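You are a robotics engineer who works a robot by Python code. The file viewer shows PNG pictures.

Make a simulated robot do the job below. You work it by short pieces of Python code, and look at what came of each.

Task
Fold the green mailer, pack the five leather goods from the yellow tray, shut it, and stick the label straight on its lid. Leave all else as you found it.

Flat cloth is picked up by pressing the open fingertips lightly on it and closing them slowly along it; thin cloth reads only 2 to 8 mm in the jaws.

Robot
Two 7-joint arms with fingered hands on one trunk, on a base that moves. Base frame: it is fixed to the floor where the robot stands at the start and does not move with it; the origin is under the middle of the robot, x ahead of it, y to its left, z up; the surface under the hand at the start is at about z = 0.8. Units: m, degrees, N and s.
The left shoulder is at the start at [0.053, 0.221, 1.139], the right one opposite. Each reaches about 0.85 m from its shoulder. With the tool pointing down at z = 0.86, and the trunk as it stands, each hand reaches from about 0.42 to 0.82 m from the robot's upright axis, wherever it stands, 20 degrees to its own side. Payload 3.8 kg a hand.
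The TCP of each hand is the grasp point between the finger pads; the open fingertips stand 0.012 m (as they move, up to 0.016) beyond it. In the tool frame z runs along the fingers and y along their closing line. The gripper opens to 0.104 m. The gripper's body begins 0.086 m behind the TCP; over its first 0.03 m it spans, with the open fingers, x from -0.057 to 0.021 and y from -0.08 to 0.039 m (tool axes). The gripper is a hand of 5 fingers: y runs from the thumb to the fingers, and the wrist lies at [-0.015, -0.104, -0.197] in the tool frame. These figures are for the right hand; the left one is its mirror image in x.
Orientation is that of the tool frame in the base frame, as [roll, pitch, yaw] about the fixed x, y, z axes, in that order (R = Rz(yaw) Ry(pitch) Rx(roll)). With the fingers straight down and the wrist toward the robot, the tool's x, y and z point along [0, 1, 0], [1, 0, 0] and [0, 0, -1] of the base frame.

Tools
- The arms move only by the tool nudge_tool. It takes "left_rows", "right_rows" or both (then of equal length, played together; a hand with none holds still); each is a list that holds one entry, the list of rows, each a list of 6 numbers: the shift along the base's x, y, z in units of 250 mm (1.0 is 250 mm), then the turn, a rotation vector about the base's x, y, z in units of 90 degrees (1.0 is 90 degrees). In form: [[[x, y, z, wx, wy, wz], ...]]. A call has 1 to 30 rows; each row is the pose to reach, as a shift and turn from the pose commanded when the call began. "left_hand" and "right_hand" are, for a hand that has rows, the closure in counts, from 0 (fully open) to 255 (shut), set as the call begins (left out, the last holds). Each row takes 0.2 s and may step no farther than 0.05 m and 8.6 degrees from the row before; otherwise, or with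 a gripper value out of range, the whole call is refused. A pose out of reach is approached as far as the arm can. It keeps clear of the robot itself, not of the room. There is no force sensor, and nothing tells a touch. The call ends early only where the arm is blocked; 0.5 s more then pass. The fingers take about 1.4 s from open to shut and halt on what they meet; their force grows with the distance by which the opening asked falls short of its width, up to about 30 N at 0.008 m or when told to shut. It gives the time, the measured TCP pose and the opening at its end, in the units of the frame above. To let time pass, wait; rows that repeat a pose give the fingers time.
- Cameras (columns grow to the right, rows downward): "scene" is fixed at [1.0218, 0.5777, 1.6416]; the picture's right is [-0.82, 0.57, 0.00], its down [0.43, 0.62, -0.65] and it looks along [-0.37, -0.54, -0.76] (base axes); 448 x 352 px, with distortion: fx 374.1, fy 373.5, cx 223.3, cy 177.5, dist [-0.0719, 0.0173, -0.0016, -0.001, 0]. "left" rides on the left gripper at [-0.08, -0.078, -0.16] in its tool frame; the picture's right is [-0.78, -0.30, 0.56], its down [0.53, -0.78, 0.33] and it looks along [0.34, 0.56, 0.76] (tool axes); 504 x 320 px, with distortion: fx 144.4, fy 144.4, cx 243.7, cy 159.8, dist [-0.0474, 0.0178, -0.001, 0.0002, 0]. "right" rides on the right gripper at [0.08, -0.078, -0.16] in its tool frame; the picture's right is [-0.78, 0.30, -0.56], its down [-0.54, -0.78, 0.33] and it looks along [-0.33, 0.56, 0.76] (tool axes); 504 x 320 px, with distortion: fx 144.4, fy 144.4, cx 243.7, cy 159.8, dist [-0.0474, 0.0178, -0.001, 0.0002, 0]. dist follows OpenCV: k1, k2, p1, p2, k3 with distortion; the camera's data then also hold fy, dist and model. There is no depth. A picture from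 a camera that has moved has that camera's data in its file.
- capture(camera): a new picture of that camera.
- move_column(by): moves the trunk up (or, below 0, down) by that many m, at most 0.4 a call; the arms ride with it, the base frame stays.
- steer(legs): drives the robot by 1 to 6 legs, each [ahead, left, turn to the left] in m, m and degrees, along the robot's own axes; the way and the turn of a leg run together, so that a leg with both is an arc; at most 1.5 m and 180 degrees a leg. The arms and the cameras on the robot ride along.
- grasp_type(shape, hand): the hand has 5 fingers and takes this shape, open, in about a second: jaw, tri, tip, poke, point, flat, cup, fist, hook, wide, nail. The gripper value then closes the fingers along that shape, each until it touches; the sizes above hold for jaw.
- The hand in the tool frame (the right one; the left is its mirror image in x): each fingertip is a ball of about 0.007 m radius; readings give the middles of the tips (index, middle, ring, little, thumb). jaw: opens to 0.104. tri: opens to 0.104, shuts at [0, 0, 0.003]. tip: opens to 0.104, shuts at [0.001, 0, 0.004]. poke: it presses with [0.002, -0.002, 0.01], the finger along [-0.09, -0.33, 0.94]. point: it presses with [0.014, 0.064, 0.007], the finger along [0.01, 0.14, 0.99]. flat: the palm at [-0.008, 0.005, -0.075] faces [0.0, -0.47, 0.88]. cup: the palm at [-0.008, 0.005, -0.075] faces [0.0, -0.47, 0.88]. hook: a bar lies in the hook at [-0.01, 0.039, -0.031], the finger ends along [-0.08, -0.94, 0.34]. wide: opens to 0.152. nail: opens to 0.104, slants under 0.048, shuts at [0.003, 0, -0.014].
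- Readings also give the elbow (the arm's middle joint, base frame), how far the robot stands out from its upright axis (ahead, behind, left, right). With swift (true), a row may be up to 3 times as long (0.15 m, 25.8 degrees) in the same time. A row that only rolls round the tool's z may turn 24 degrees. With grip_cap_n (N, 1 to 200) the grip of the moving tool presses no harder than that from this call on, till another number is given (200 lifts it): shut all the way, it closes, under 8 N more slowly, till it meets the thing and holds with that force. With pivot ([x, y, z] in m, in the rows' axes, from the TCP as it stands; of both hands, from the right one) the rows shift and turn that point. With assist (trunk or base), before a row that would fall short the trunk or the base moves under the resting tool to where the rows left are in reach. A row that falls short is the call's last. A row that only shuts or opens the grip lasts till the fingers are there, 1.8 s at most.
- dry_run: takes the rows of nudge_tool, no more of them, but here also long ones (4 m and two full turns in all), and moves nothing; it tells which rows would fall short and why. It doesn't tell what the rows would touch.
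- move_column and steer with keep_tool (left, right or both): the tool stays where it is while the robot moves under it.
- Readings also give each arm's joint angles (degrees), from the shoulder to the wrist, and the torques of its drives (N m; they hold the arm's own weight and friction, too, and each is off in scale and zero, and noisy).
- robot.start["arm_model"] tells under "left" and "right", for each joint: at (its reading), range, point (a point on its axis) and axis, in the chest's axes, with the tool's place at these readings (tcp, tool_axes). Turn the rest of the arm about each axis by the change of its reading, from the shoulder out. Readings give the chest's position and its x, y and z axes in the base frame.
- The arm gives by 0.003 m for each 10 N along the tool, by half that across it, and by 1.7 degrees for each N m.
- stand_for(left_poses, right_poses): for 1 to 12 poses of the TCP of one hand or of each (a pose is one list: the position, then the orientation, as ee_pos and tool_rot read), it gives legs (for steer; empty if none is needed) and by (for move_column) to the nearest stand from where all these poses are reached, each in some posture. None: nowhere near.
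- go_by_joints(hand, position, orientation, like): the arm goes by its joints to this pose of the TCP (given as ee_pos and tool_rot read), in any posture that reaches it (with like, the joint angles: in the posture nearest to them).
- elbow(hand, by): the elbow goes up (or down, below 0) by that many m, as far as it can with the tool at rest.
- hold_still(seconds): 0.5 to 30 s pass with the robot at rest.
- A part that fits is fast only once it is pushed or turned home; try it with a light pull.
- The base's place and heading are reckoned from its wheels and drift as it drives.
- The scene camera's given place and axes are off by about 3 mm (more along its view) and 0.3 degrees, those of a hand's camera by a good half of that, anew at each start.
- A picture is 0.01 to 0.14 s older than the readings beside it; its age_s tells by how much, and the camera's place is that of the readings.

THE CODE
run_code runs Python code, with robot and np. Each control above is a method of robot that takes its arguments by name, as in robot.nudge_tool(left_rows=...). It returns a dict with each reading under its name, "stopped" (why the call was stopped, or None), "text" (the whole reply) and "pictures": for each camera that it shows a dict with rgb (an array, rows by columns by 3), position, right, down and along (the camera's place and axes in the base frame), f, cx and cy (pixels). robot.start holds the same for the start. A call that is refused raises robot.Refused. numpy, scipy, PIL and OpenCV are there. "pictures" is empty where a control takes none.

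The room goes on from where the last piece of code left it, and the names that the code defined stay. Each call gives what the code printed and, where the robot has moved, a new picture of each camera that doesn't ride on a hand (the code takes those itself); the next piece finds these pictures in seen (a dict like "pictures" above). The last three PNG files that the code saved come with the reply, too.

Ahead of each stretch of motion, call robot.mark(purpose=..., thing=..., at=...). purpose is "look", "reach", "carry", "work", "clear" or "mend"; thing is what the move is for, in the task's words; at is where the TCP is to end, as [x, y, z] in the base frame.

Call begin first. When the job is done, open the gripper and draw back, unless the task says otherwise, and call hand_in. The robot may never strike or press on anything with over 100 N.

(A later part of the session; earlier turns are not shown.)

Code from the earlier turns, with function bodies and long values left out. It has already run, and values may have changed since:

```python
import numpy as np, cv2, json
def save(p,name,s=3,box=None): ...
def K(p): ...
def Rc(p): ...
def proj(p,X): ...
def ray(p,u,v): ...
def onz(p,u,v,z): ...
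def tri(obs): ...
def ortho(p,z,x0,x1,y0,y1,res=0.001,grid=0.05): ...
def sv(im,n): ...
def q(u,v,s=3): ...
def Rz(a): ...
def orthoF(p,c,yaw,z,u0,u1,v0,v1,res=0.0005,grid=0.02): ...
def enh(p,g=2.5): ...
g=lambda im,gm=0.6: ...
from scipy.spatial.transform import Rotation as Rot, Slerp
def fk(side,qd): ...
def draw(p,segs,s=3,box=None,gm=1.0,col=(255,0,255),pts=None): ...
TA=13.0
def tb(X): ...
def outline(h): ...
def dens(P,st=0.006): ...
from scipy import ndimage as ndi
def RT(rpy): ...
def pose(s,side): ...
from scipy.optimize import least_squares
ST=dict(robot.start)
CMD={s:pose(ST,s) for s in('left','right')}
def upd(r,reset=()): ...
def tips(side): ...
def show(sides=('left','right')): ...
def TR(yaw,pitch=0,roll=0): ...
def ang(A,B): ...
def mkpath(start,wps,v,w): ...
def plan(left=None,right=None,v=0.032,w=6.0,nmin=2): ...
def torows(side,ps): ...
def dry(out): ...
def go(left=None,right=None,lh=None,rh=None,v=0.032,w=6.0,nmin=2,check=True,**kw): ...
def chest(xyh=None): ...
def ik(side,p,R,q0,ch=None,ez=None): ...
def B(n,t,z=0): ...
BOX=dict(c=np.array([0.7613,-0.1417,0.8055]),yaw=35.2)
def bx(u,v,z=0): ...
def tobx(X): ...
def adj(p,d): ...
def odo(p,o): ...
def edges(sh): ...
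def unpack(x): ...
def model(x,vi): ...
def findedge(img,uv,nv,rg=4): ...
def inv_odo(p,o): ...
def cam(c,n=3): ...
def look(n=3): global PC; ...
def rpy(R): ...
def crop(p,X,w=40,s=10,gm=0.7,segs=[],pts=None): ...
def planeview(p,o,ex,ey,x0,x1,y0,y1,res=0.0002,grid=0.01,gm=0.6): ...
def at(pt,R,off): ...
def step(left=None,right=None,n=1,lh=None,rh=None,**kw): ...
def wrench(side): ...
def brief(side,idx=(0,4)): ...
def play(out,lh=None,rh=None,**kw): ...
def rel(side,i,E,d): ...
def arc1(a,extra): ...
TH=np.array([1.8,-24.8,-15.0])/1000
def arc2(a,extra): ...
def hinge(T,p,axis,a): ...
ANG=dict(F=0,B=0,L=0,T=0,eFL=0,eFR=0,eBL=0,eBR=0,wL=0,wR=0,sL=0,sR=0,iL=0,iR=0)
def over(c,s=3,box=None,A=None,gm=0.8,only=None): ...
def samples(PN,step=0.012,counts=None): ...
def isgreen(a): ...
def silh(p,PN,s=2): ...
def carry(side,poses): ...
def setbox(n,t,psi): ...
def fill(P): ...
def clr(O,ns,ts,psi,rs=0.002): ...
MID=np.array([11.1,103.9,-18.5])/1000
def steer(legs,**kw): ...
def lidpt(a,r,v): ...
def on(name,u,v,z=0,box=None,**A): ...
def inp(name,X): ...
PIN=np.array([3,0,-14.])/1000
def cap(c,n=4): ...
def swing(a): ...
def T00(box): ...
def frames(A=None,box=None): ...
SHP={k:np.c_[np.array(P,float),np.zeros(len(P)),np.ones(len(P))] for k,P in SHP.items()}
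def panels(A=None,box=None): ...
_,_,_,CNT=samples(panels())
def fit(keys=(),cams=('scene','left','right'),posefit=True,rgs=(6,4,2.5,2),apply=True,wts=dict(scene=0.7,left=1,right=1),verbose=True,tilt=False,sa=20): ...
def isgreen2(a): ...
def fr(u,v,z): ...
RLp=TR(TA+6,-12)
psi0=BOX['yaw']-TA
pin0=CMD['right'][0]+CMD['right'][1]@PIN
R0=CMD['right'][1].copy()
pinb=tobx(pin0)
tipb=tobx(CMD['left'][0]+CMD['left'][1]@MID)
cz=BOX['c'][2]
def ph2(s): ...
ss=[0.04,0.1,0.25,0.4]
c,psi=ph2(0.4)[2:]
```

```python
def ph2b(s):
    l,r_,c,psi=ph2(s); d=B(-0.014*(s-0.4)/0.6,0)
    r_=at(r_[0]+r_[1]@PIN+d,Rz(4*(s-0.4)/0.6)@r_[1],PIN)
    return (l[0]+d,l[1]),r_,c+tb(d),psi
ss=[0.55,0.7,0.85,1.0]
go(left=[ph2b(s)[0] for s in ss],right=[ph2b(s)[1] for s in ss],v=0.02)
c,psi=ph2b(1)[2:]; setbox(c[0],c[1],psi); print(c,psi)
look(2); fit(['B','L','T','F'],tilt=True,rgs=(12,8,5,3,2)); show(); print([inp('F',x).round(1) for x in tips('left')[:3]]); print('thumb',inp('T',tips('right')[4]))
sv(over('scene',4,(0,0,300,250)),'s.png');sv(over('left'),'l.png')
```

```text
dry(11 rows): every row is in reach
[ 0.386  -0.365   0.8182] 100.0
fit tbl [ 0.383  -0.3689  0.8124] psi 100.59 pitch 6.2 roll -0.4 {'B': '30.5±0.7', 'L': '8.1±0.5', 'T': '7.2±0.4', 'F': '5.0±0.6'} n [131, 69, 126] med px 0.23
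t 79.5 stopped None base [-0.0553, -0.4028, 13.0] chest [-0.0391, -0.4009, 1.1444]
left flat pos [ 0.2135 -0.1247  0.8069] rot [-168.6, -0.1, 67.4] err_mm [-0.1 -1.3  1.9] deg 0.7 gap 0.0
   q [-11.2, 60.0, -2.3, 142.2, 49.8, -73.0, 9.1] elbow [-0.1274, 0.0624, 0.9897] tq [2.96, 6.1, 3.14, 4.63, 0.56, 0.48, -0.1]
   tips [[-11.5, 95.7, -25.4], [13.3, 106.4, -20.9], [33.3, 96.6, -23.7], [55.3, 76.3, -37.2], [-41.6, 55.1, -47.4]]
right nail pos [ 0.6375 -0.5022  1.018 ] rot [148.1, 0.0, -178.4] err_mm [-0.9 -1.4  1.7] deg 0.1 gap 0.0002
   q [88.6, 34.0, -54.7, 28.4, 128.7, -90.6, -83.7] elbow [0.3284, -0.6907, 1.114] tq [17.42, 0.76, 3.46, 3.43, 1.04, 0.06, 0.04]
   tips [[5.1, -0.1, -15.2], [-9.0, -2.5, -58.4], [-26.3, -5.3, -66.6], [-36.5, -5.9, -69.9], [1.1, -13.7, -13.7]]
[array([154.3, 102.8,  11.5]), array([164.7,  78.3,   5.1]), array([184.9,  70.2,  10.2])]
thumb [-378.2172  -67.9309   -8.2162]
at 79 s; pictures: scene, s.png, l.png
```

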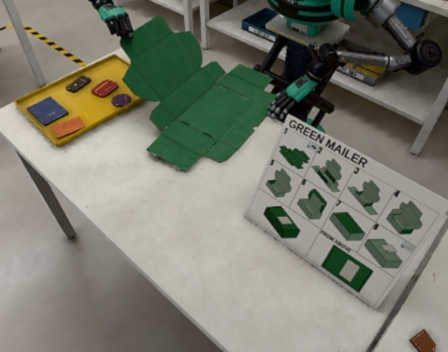

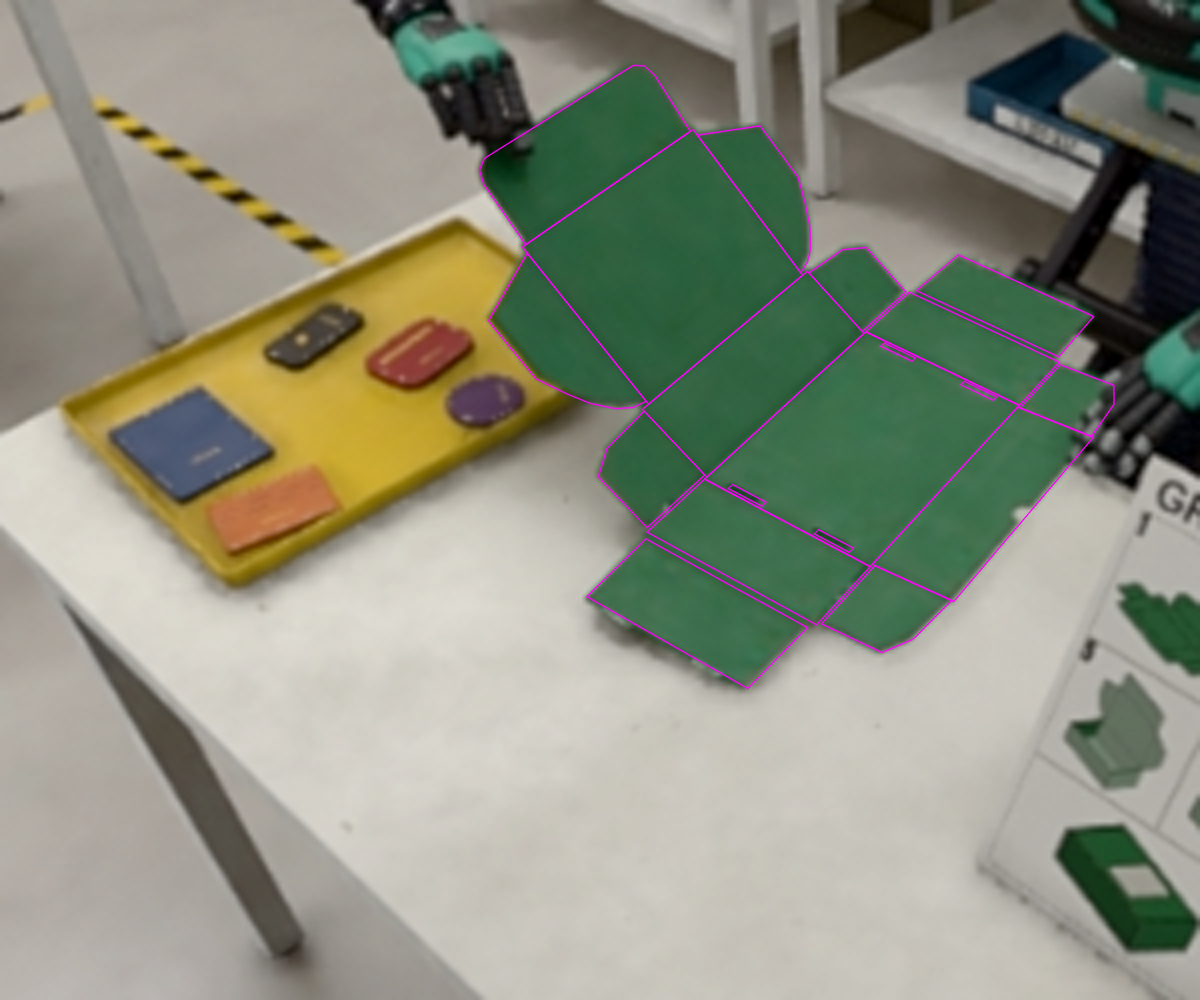

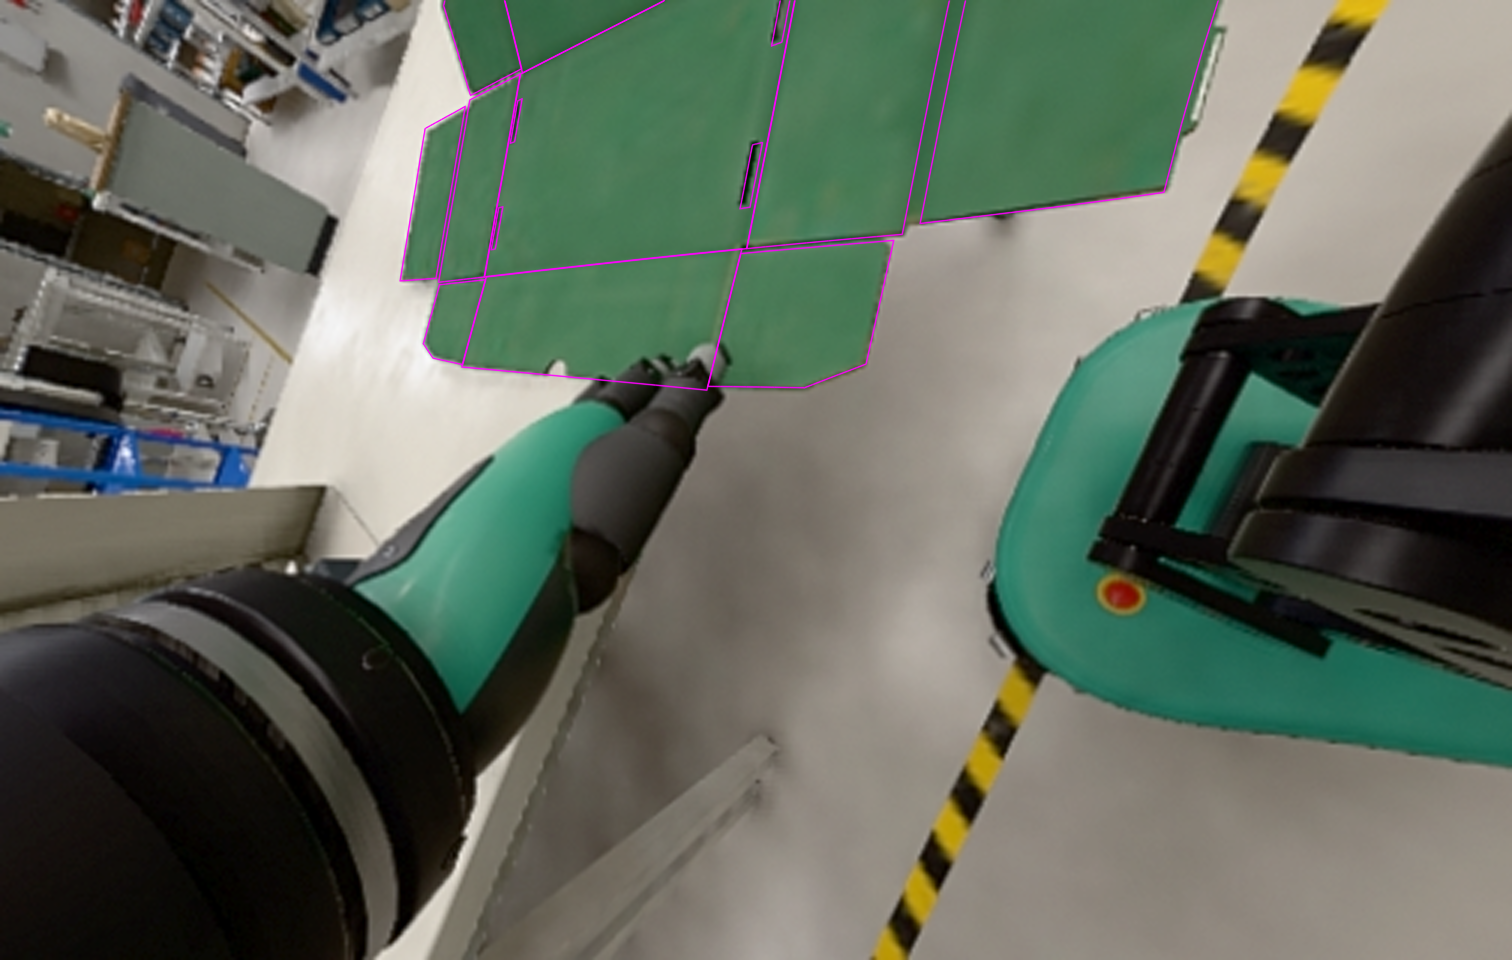

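```python
U=Rz(BOX['yaw'])@np.array([1,0,0.]);V=Rz(BOX['yaw'])@np.array([0,1,0.])
pinT=inp('T',CMD['right'][0]+CMD['right'][1]@PIN); print(pinT)
BOX['c'][2]=0.803;BOX['pitch']=0;BOX['roll']=0; ANG.update(F=0,B=45,L=7,T=6)
R0=CMD['right'][1].copy()
def lidpose(Bv,Lv=7,Tv=6,lag=0.0):
    X=on('T',*pinT,B=Bv,L=Lv,T=Tv); return at(X,Rot.from_rotvec(V*np.radians((Bv+Lv+Tv-53)*(1-lag))).as_matrix()@R0,PIN)
RLh=TR(TA-45,-12)
robot.mark(purpose='work',thing='green mailer: fold the back wall up',at=list(map(float,lidpose(85)[0])))
o1=plan(left=[(CMD['left'][0]+[0,0,0.03],None),at(bx(30,15,36),RLh,MID),at(bx(15,10,8),RLh,MID)+(0.012,),at(bx(15,10,-5),RLh,MID)+(0.007,)])
n=len(o1['left']); pe=lidpose(45); o1['right']=[(CMD['right'][0]+(pe[0]-CMD['right'][0])*np.clip((k-(n-6))/4,0,1),R0) for k in range(n)]
assert dry(o1); play(o1); brief('left',(0,1,2))
look(2); fit(['B','L','T'],rgs=(8,5,3,2))
U=Rz(BOX['yaw'])@np.array([1,0,0.]);V=Rz(BOX['yaw'])@np.array([0,1,0.])
pinT=inp('T',CMD['right'][0]+CMD['right'][1]@PIN); print(pinT)
dry(plan(right=[lidpose(b) for b in range(55,126,10)]))
for b in(85,105,125):
    p,R=lidpose(b); qd,e,pts=ik('right',p,R,np.array(ST['right_joint angles'])); print(b,qd.round(0),round(e,1),tobx(pts[5]).round(0),tobx(pts[3]).round(0))
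```

```text
[-375.157   -71.8863    5.0132]
dry(12 rows): every row is in reach
left z 0.8059 err [ 1.  -2.4  4.4] deg 1.9 F [-6.1  8.5 16.5] tips [[-11.5, 95.7, -25.4], [10.0, 108.9, -22.9], [33.3, 96.6, -23.7]]
fit tbl [ 0.3909 -0.3631  0.803 ] psi 98.55 pitch 0.0 roll 0.0 {'B': '44.5±0.5', 'L': '6.8±1.0', 'T': '6.4±1.8'} n [135, 65, 71] med px 0.26
[-376.6336  -72.4972    4.8643]
dry(16 rows): right hand would fall short: row 14, 15, 16 (row 14: joint 2 at its end (1 is at the shoulder); short by 0.005 m and 1.0 degrees; no clear posture reaches the last pose from here; it does with the base 0.071 m ahead and 0.071 to the left; it does with the tool turned by [18.0, -7.0, 23.0] degrees about the base axes; with assist the robot looks for a place from which the rows are in reach)
85 [106.  20. -73.  63.  94. -82. -43.] 0.0 [-127.  -26.  492.] [-281.  243.  380.]
105 [112.  -4. -86.  47.  87. -86. -39.] 0.0 [ 44. -26. 477.] [-157.  225.  406.]
125 [107. -23. -90.  35.  72. -89. -38.] 29.4 [170.   7. 405.] [-63. 238. 375.]
at 83 s; pictures: scene
```

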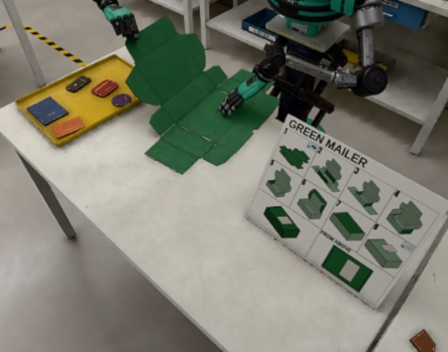

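```python
def thumbpose(Bv,v,Lv=8,Tv=5,dep=-352):
    X=on('T',dep,v,-7.5,B=Bv,L=Lv,T=Tv); return at(X,Rot.from_rotvec(V*np.radians((Bv-45)*0.5)).as_matrix()@R0,TH)
print(dry(plan(right=[thumbpose(b,-45) for b in range(55,131,10)])))
go(right=[thumbpose(48,-70,dep=-368)+(0.008,),thumbpose(56,-64,dep=-356),thumbpose(66,-56),thumbpose(76,-50),thumbpose(86,-45)],rh=170,v=0.024)
look(2); ANG.update(B=86,L=8,T=5); fit(['B','L','T'],rgs=(10,6,3,2)); brief('left',(0,1,2)); print('thumb',inp('T',tips('right')[4]))
sv(over('scene',4,(0,0,300,250)),'s.png');sv(over('left'),'l.png')
```

```text
dry(14 rows): every row is in reach
True
dry(13 rows): every row is in reach
fit tbl [ 0.3859 -0.3616  0.803 ] psi 96.62 pitch 0.0 roll 0.0 {'B': '82.5±0.1', 'L': '12.9±0.4', 'T': '-4.6±1.1'} n [116, 58, 124] med px 0.25
left z 0.8071 err [ 1.1 -1.8  5.6] deg 2.3 F [-2.1  8.8 12. ] tips [[-11.5, 95.7, -25.4], [9.0, 104.7, -17.4], [33.3, 96.6, -23.7]]
thumb [-355.607   -51.0835   -8.9282]
at 86 s; pictures: scene, s.png, l.png
```

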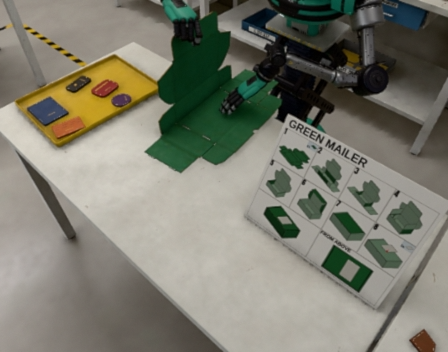

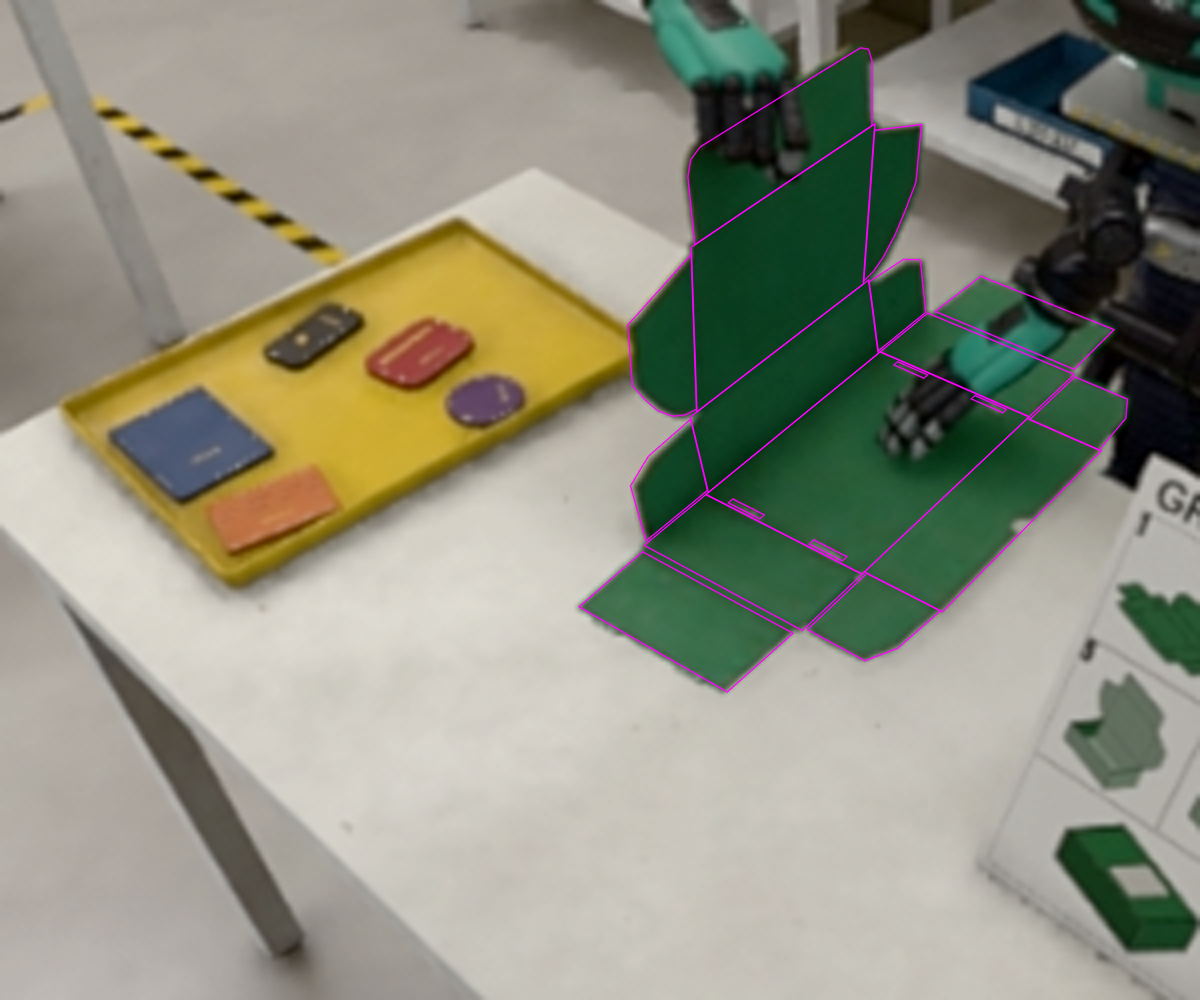

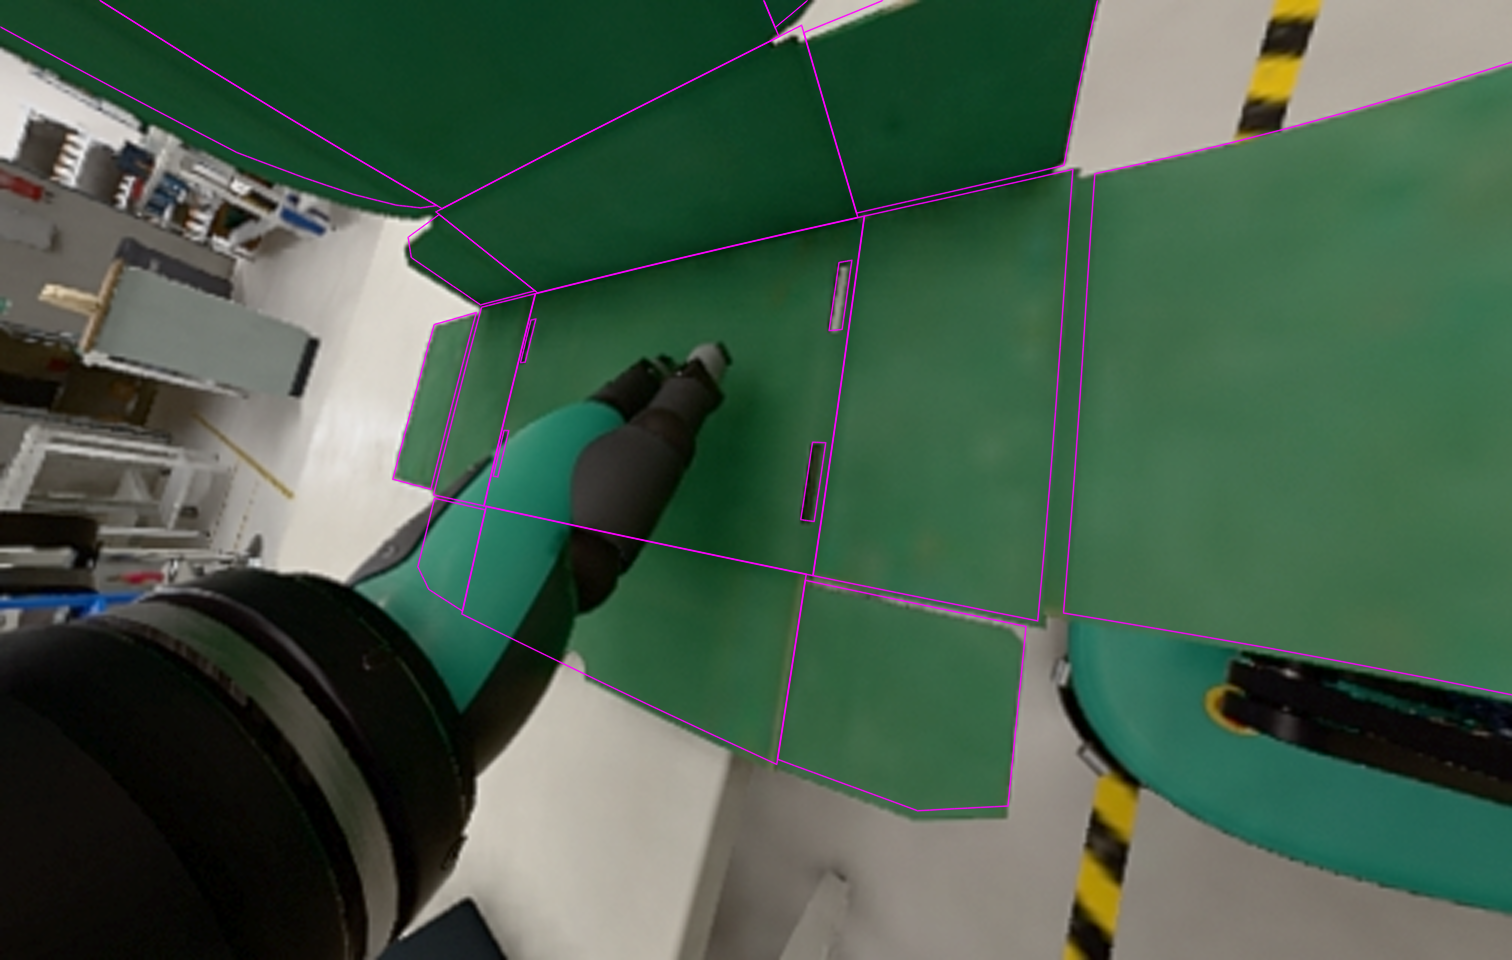

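```python
U=Rz(BOX['yaw'])@np.array([1,0,0.]);V=Rz(BOX['yaw'])@np.array([0,1,0.]); R1=CMD['right'][1].copy()
def thumbpose(Bv,v=-52,Lv=10,Tv=3,dep=-364):
    X=on('T',dep,v,-7.5,B=Bv,L=Lv,T=Tv); return at(X,Rot.from_rotvec(V*np.radians((Bv-84)*0.75)).as_matrix()@R1,TH)
go(right=[thumbpose(93,dep=-360),thumbpose(102),thumbpose(111)],v=0.024)
look(2); ANG.update(B=110,L=11,T=3); fit(['B','L','T'],rgs=(10,6,3,2)); print('thumb',inp('T',tips('right')[4]))
sv(over('scene',4,(0,0,300,250)),'s.png')
```

```text
dry(7 rows): every row is in reach
fit tbl [ 0.3872 -0.359   0.803 ] psi 97.76 pitch 0.0 roll 0.0 {'B': '116.9±0.2', 'L': '0.4±0.4', 'T': '-3.2±1.0'} n [102, 60, 94] med px 0.38
thumb [-362.1994  -49.0083   -9.9326]
at 88 s; pictures: scene, s.png
```

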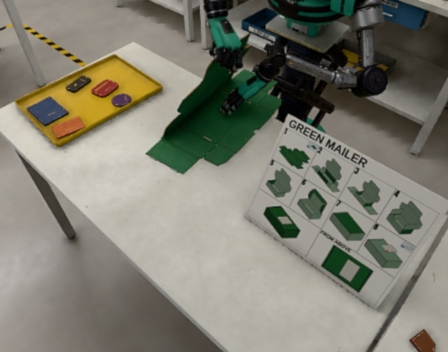

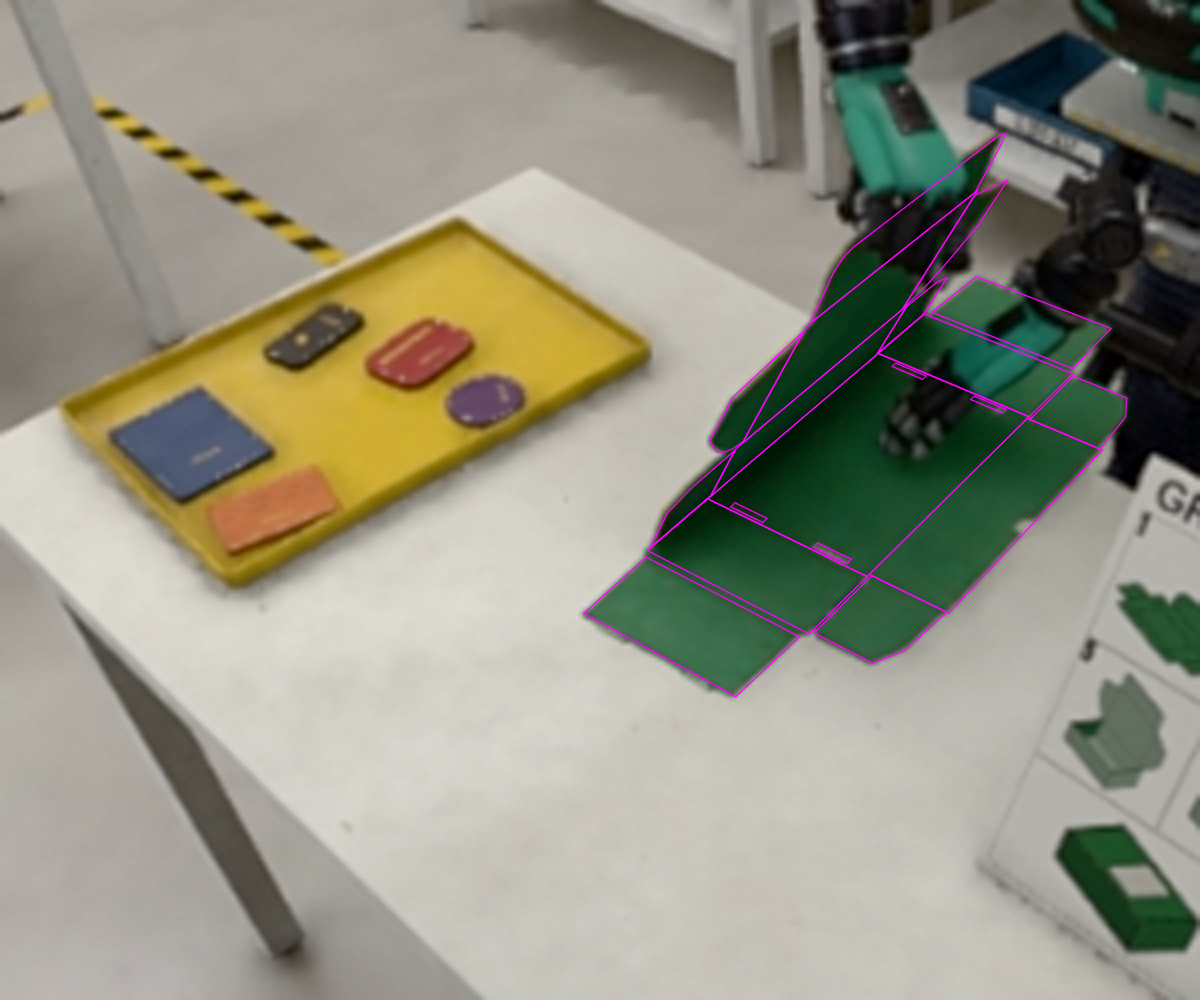

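```python
go(right=[thumbpose(102,dep=-367),thumbpose(92,dep=-370)],v=0.024)
look(2); ANG.update(B=97,L=3,T=0); fit(['B','L','T'],rgs=(10,6,3,2)); print('thumb',inp('T',tips('right')[4]),'index',inp('T',tips('right')[0]))
sv(over('scene',4,(0,0,300,250)),'s.png');sv(over('right'),'r.png');sv(over('left'),'l.png')
```

```text
dry(5 rows): every row is in reach
fit tbl [ 0.3883 -0.3595  0.803 ] psi 97.58 pitch 0.0 roll 0.0 {'B': '96.7±0.3', 'L': '2.7±0.6', 'T': '2.5±1.0'} n [122, 68, 105] med px 0.28
thumb [-369.2858  -47.4663  -10.0864] index [-385.9156  -62.4314   40.7088]
at 91 s; pictures: scene, s.png, r.png, l.png
```

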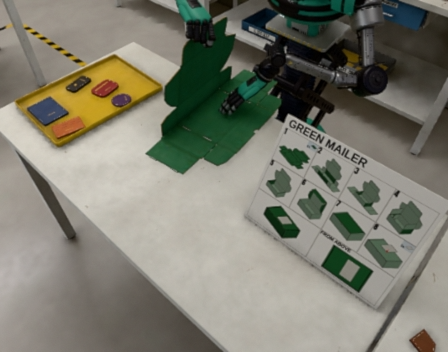

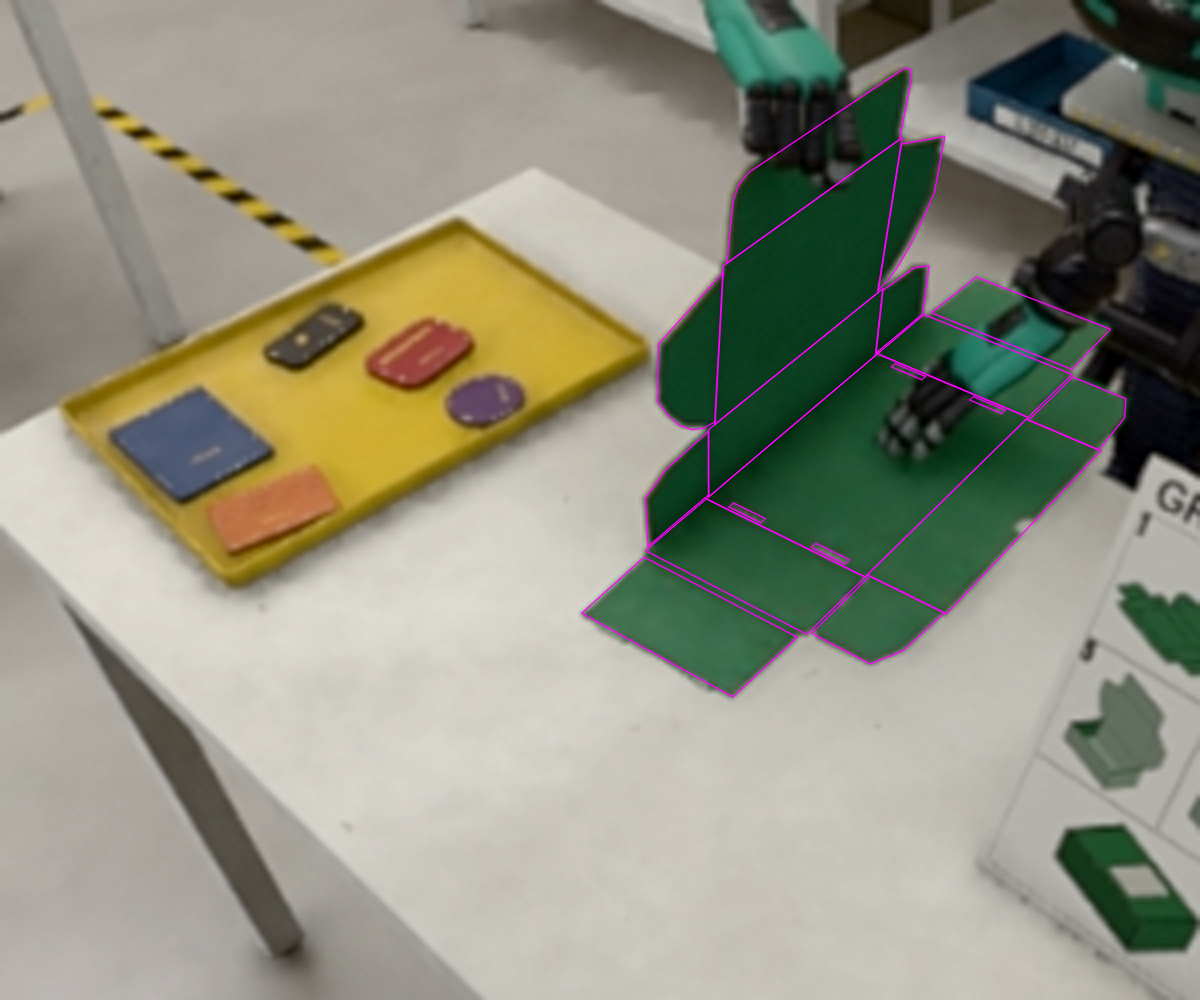

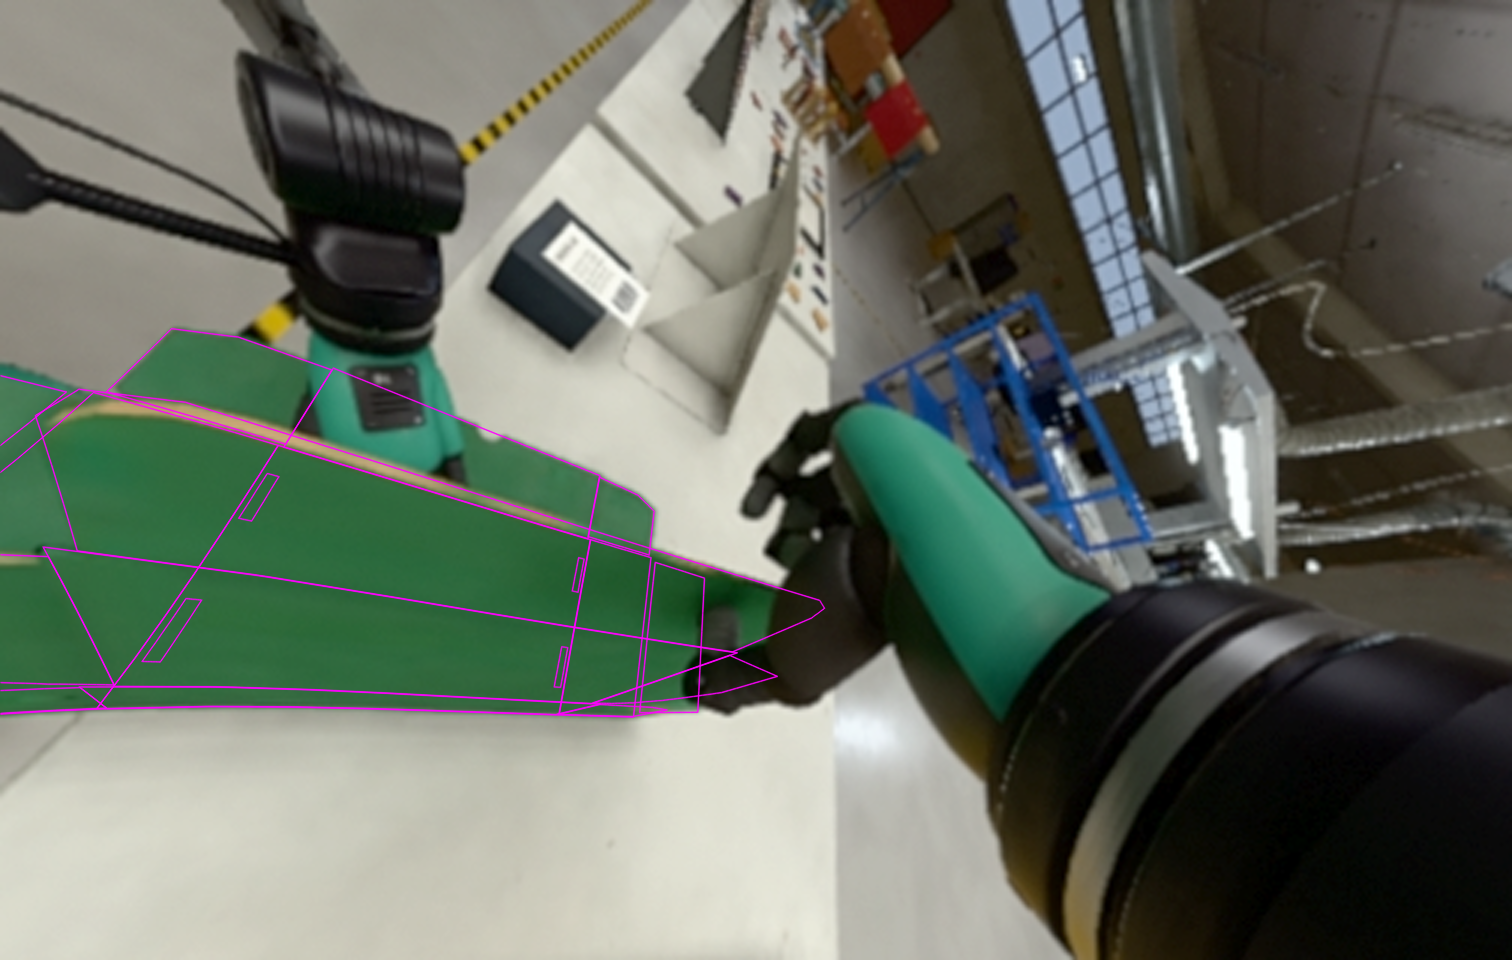

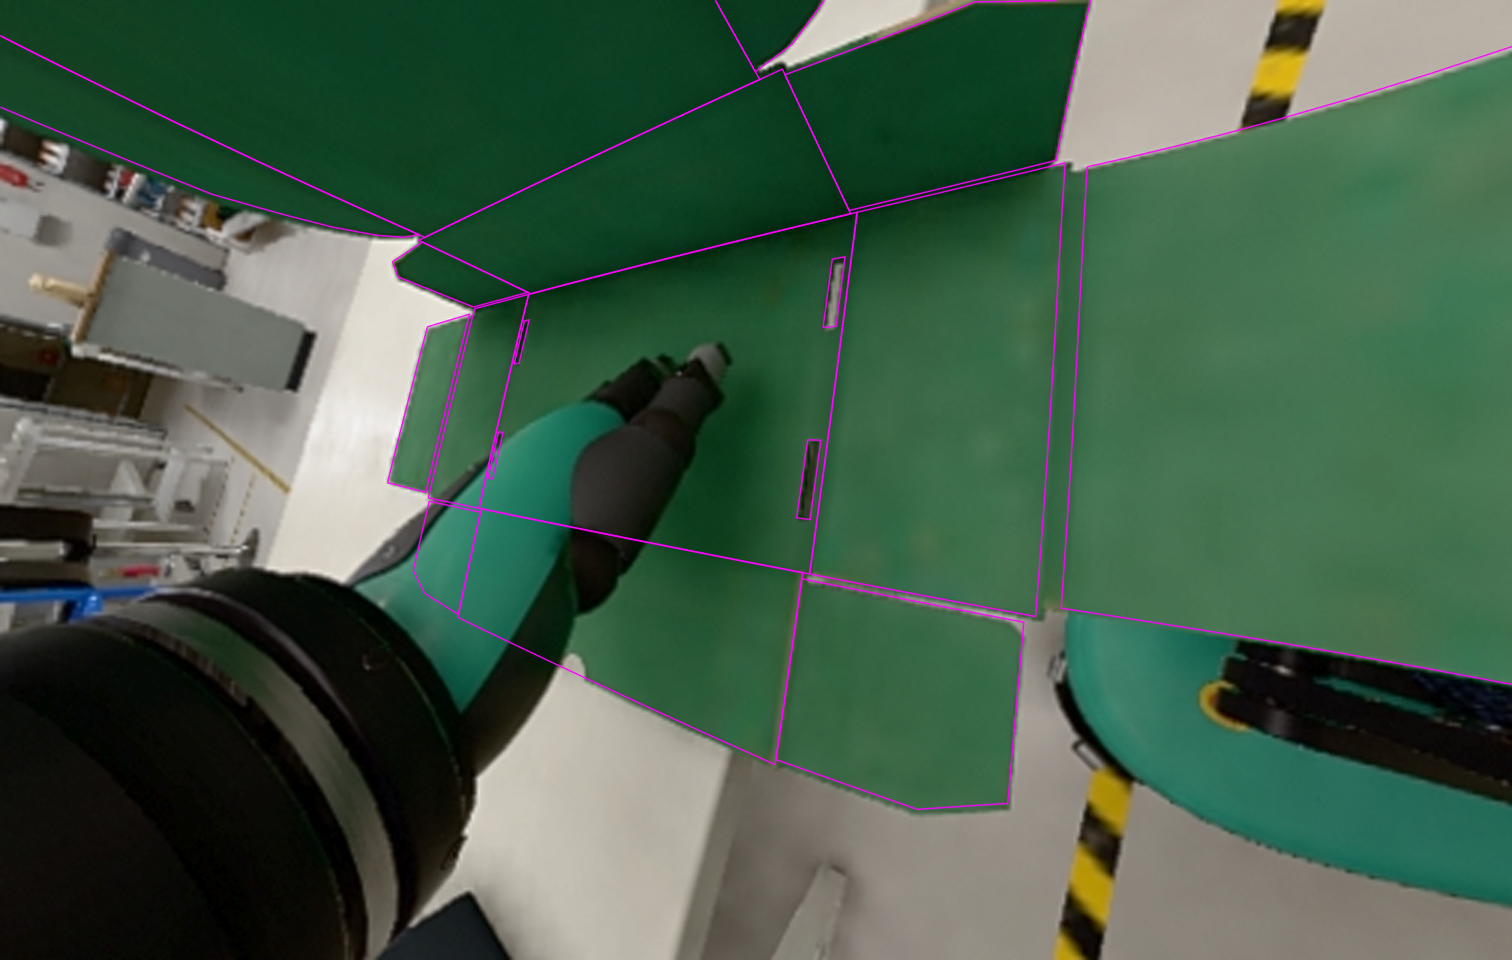

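```python
go(right=[thumbpose(84,dep=-370),thumbpose(75,dep=-370)],v=0.024)
look(2); ANG.update(B=83,L=1,T=0); fit(['B','L','T'],rgs=(10,6,3,2)); print('thumb',inp('T',tips('right')[4]),'index',inp('T',tips('right')[0]))
```

```text
dry(5 rows): every row is in reach
fit tbl [ 0.388  -0.3588  0.803 ] psi 97.66 pitch 0.0 roll 0.0 {'B': '81.3±0.5', 'L': '-0.2±0.9', 'T': '2.9±1.5'} n [123, 69, 116] med px 0.32
thumb [-370.7042  -48.8091  -11.1501] index [-382.9594  -63.8657   40.8477]
at 92 s; pictures: scene
```

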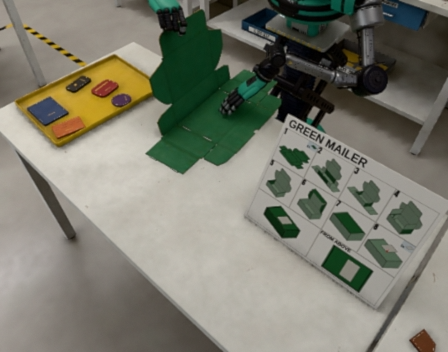

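```python
go(right=[thumbpose(64,dep=-370)],v=0.024)
look(2); ANG.update(B=75,L=0,T=1); fit(['B','L','T'],rgs=(12,6,3,2)); print('thumb',inp('T',tips('right')[4]),'index',inp('T',tips('right')[0]))
sv(over('right'),'r.png')
```

```text
dry(4 rows): every row is in reach
fit tbl [ 0.388  -0.3595  0.803 ] psi 97.71 pitch 0.0 roll 0.0 {'B': '68.7±0.6', 'L': '2.8±1.1', 'T': '13.1±2.0'} n [118, 63, 101] med px 0.27
thumb [-366.7576  -50.2376  -20.4435] index [-386.772   -65.203    29.1157]
at 93 s; pictures: scene, r.png
```

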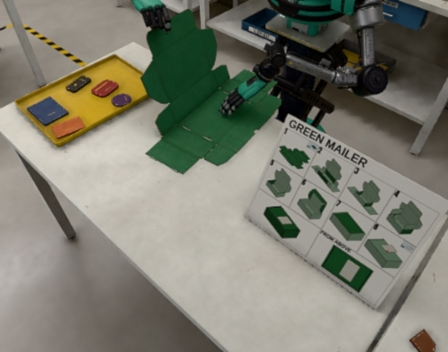

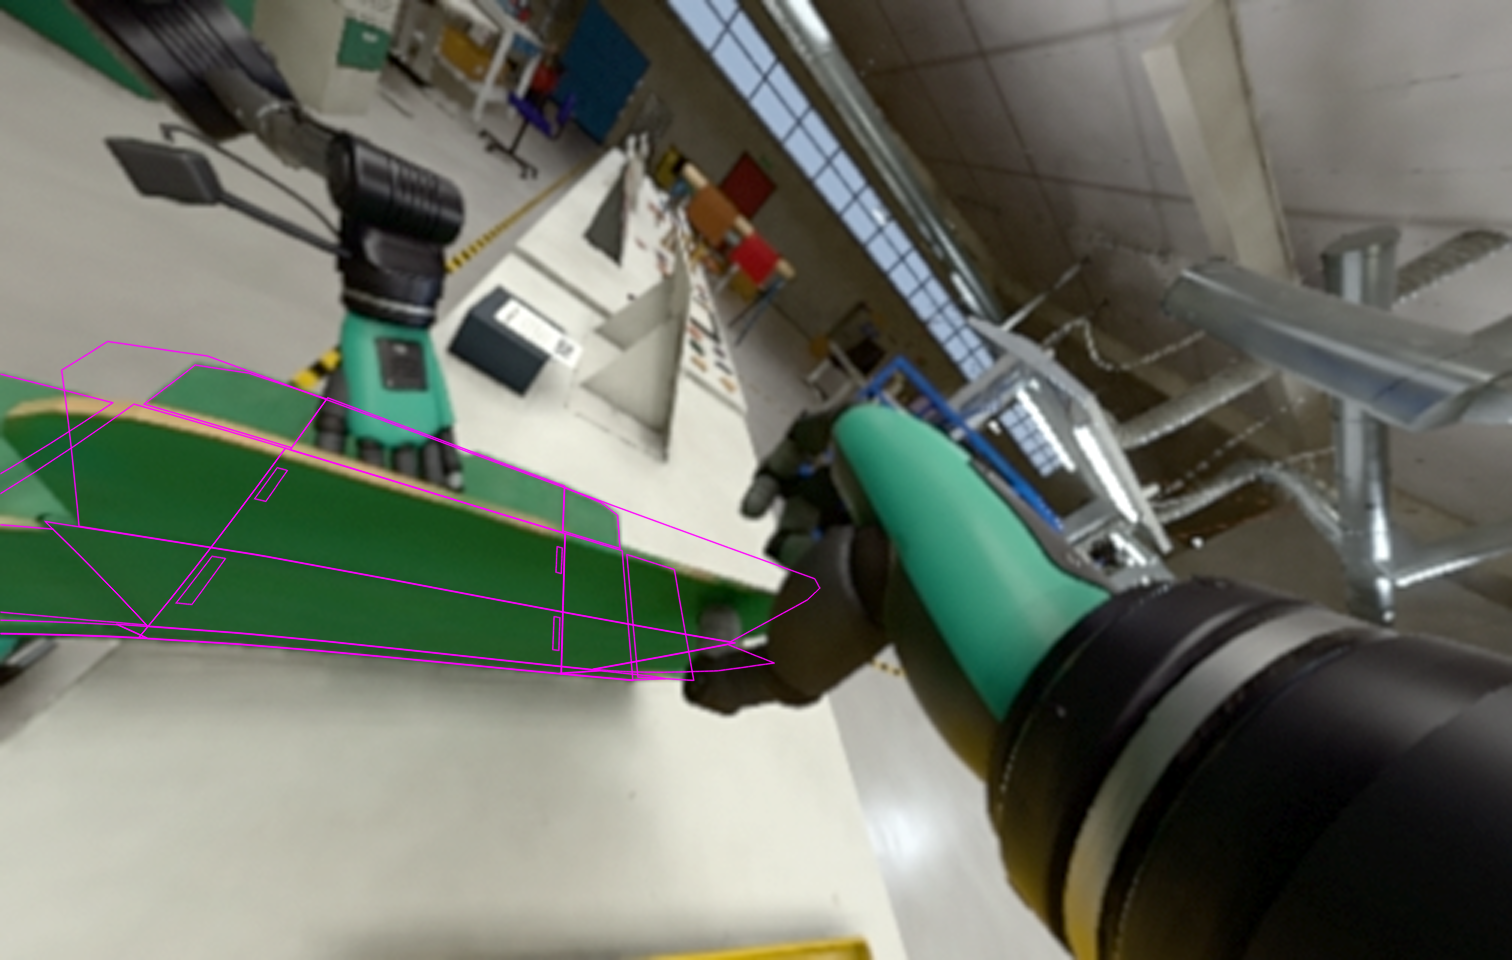

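```python
ANG.update(B=70,L=0,T=2)
look(4); fit(['B','L'],rgs=(4,3,2)); print('thumb',inp('T',tips('right')[4]))
fit(['B','L','T'],rgs=(2,1.5),sa=3); print('thumb',inp('T',tips('right')[4]))
t,R=pose(ST,'left')
for nm,o in dict(cam=[-0.08,-0.078,-0.16],wrist=[0.015,-0.104,-0.197],knuckle=[0,0.03,-0.085],back=[0,-0.03,-0.135],thumb=[-0.042,0.055,-0.047]).items():
    X=tobx(t+R@o); print(nm,X.round(0),'lid angle to reach it %.0f'%np.degrees(np.arctan2(X[2],-(X[0]+82))),'r %.0f'%np.hypot(X[2],X[0]+82))
```

```text
fit tbl [ 0.3877 -0.3589  0.803 ] psi 97.59 pitch 0.0 roll 0.0 {'B': '64.8±0.4', 'L': '8.1±0.5'} n [118, 64, 109] med px 0.35
thumb [-370.1456  -50.8324  -11.2476]
fit tbl [ 0.3876 -0.3583  0.803 ] psi 97.63 pitch 0.0 roll 0.0 {'B': '63.5±0.2', 'L': '9.5±0.4', 'T': '2.8±1.1'} n [115, 60, 124] med px 0.34
thumb [-370.4794  -50.6738  -11.2063]
cam [ 71. 182. 174.] lid angle to reach it 131 r 231
wrist [144. 119. 215.] lid angle to reach it 136 r 312
knuckle [46. 61. 82.] lid angle to reach it 147 r 152
back [ 85.  92. 141.] lid angle to reach it 140 r 219
thumb [ 6. 83. 40.] lid angle to reach it 156 r 97
at 93 s; pictures: none, as the robot has not moved
```

```python
sv(over('left',3,gm=0.6),'l.png');sv(over('scene',6,(120,0,300,180),gm=0.6),'s.png')
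```

```text
at 93 s; pictures: l.png, s.png
```

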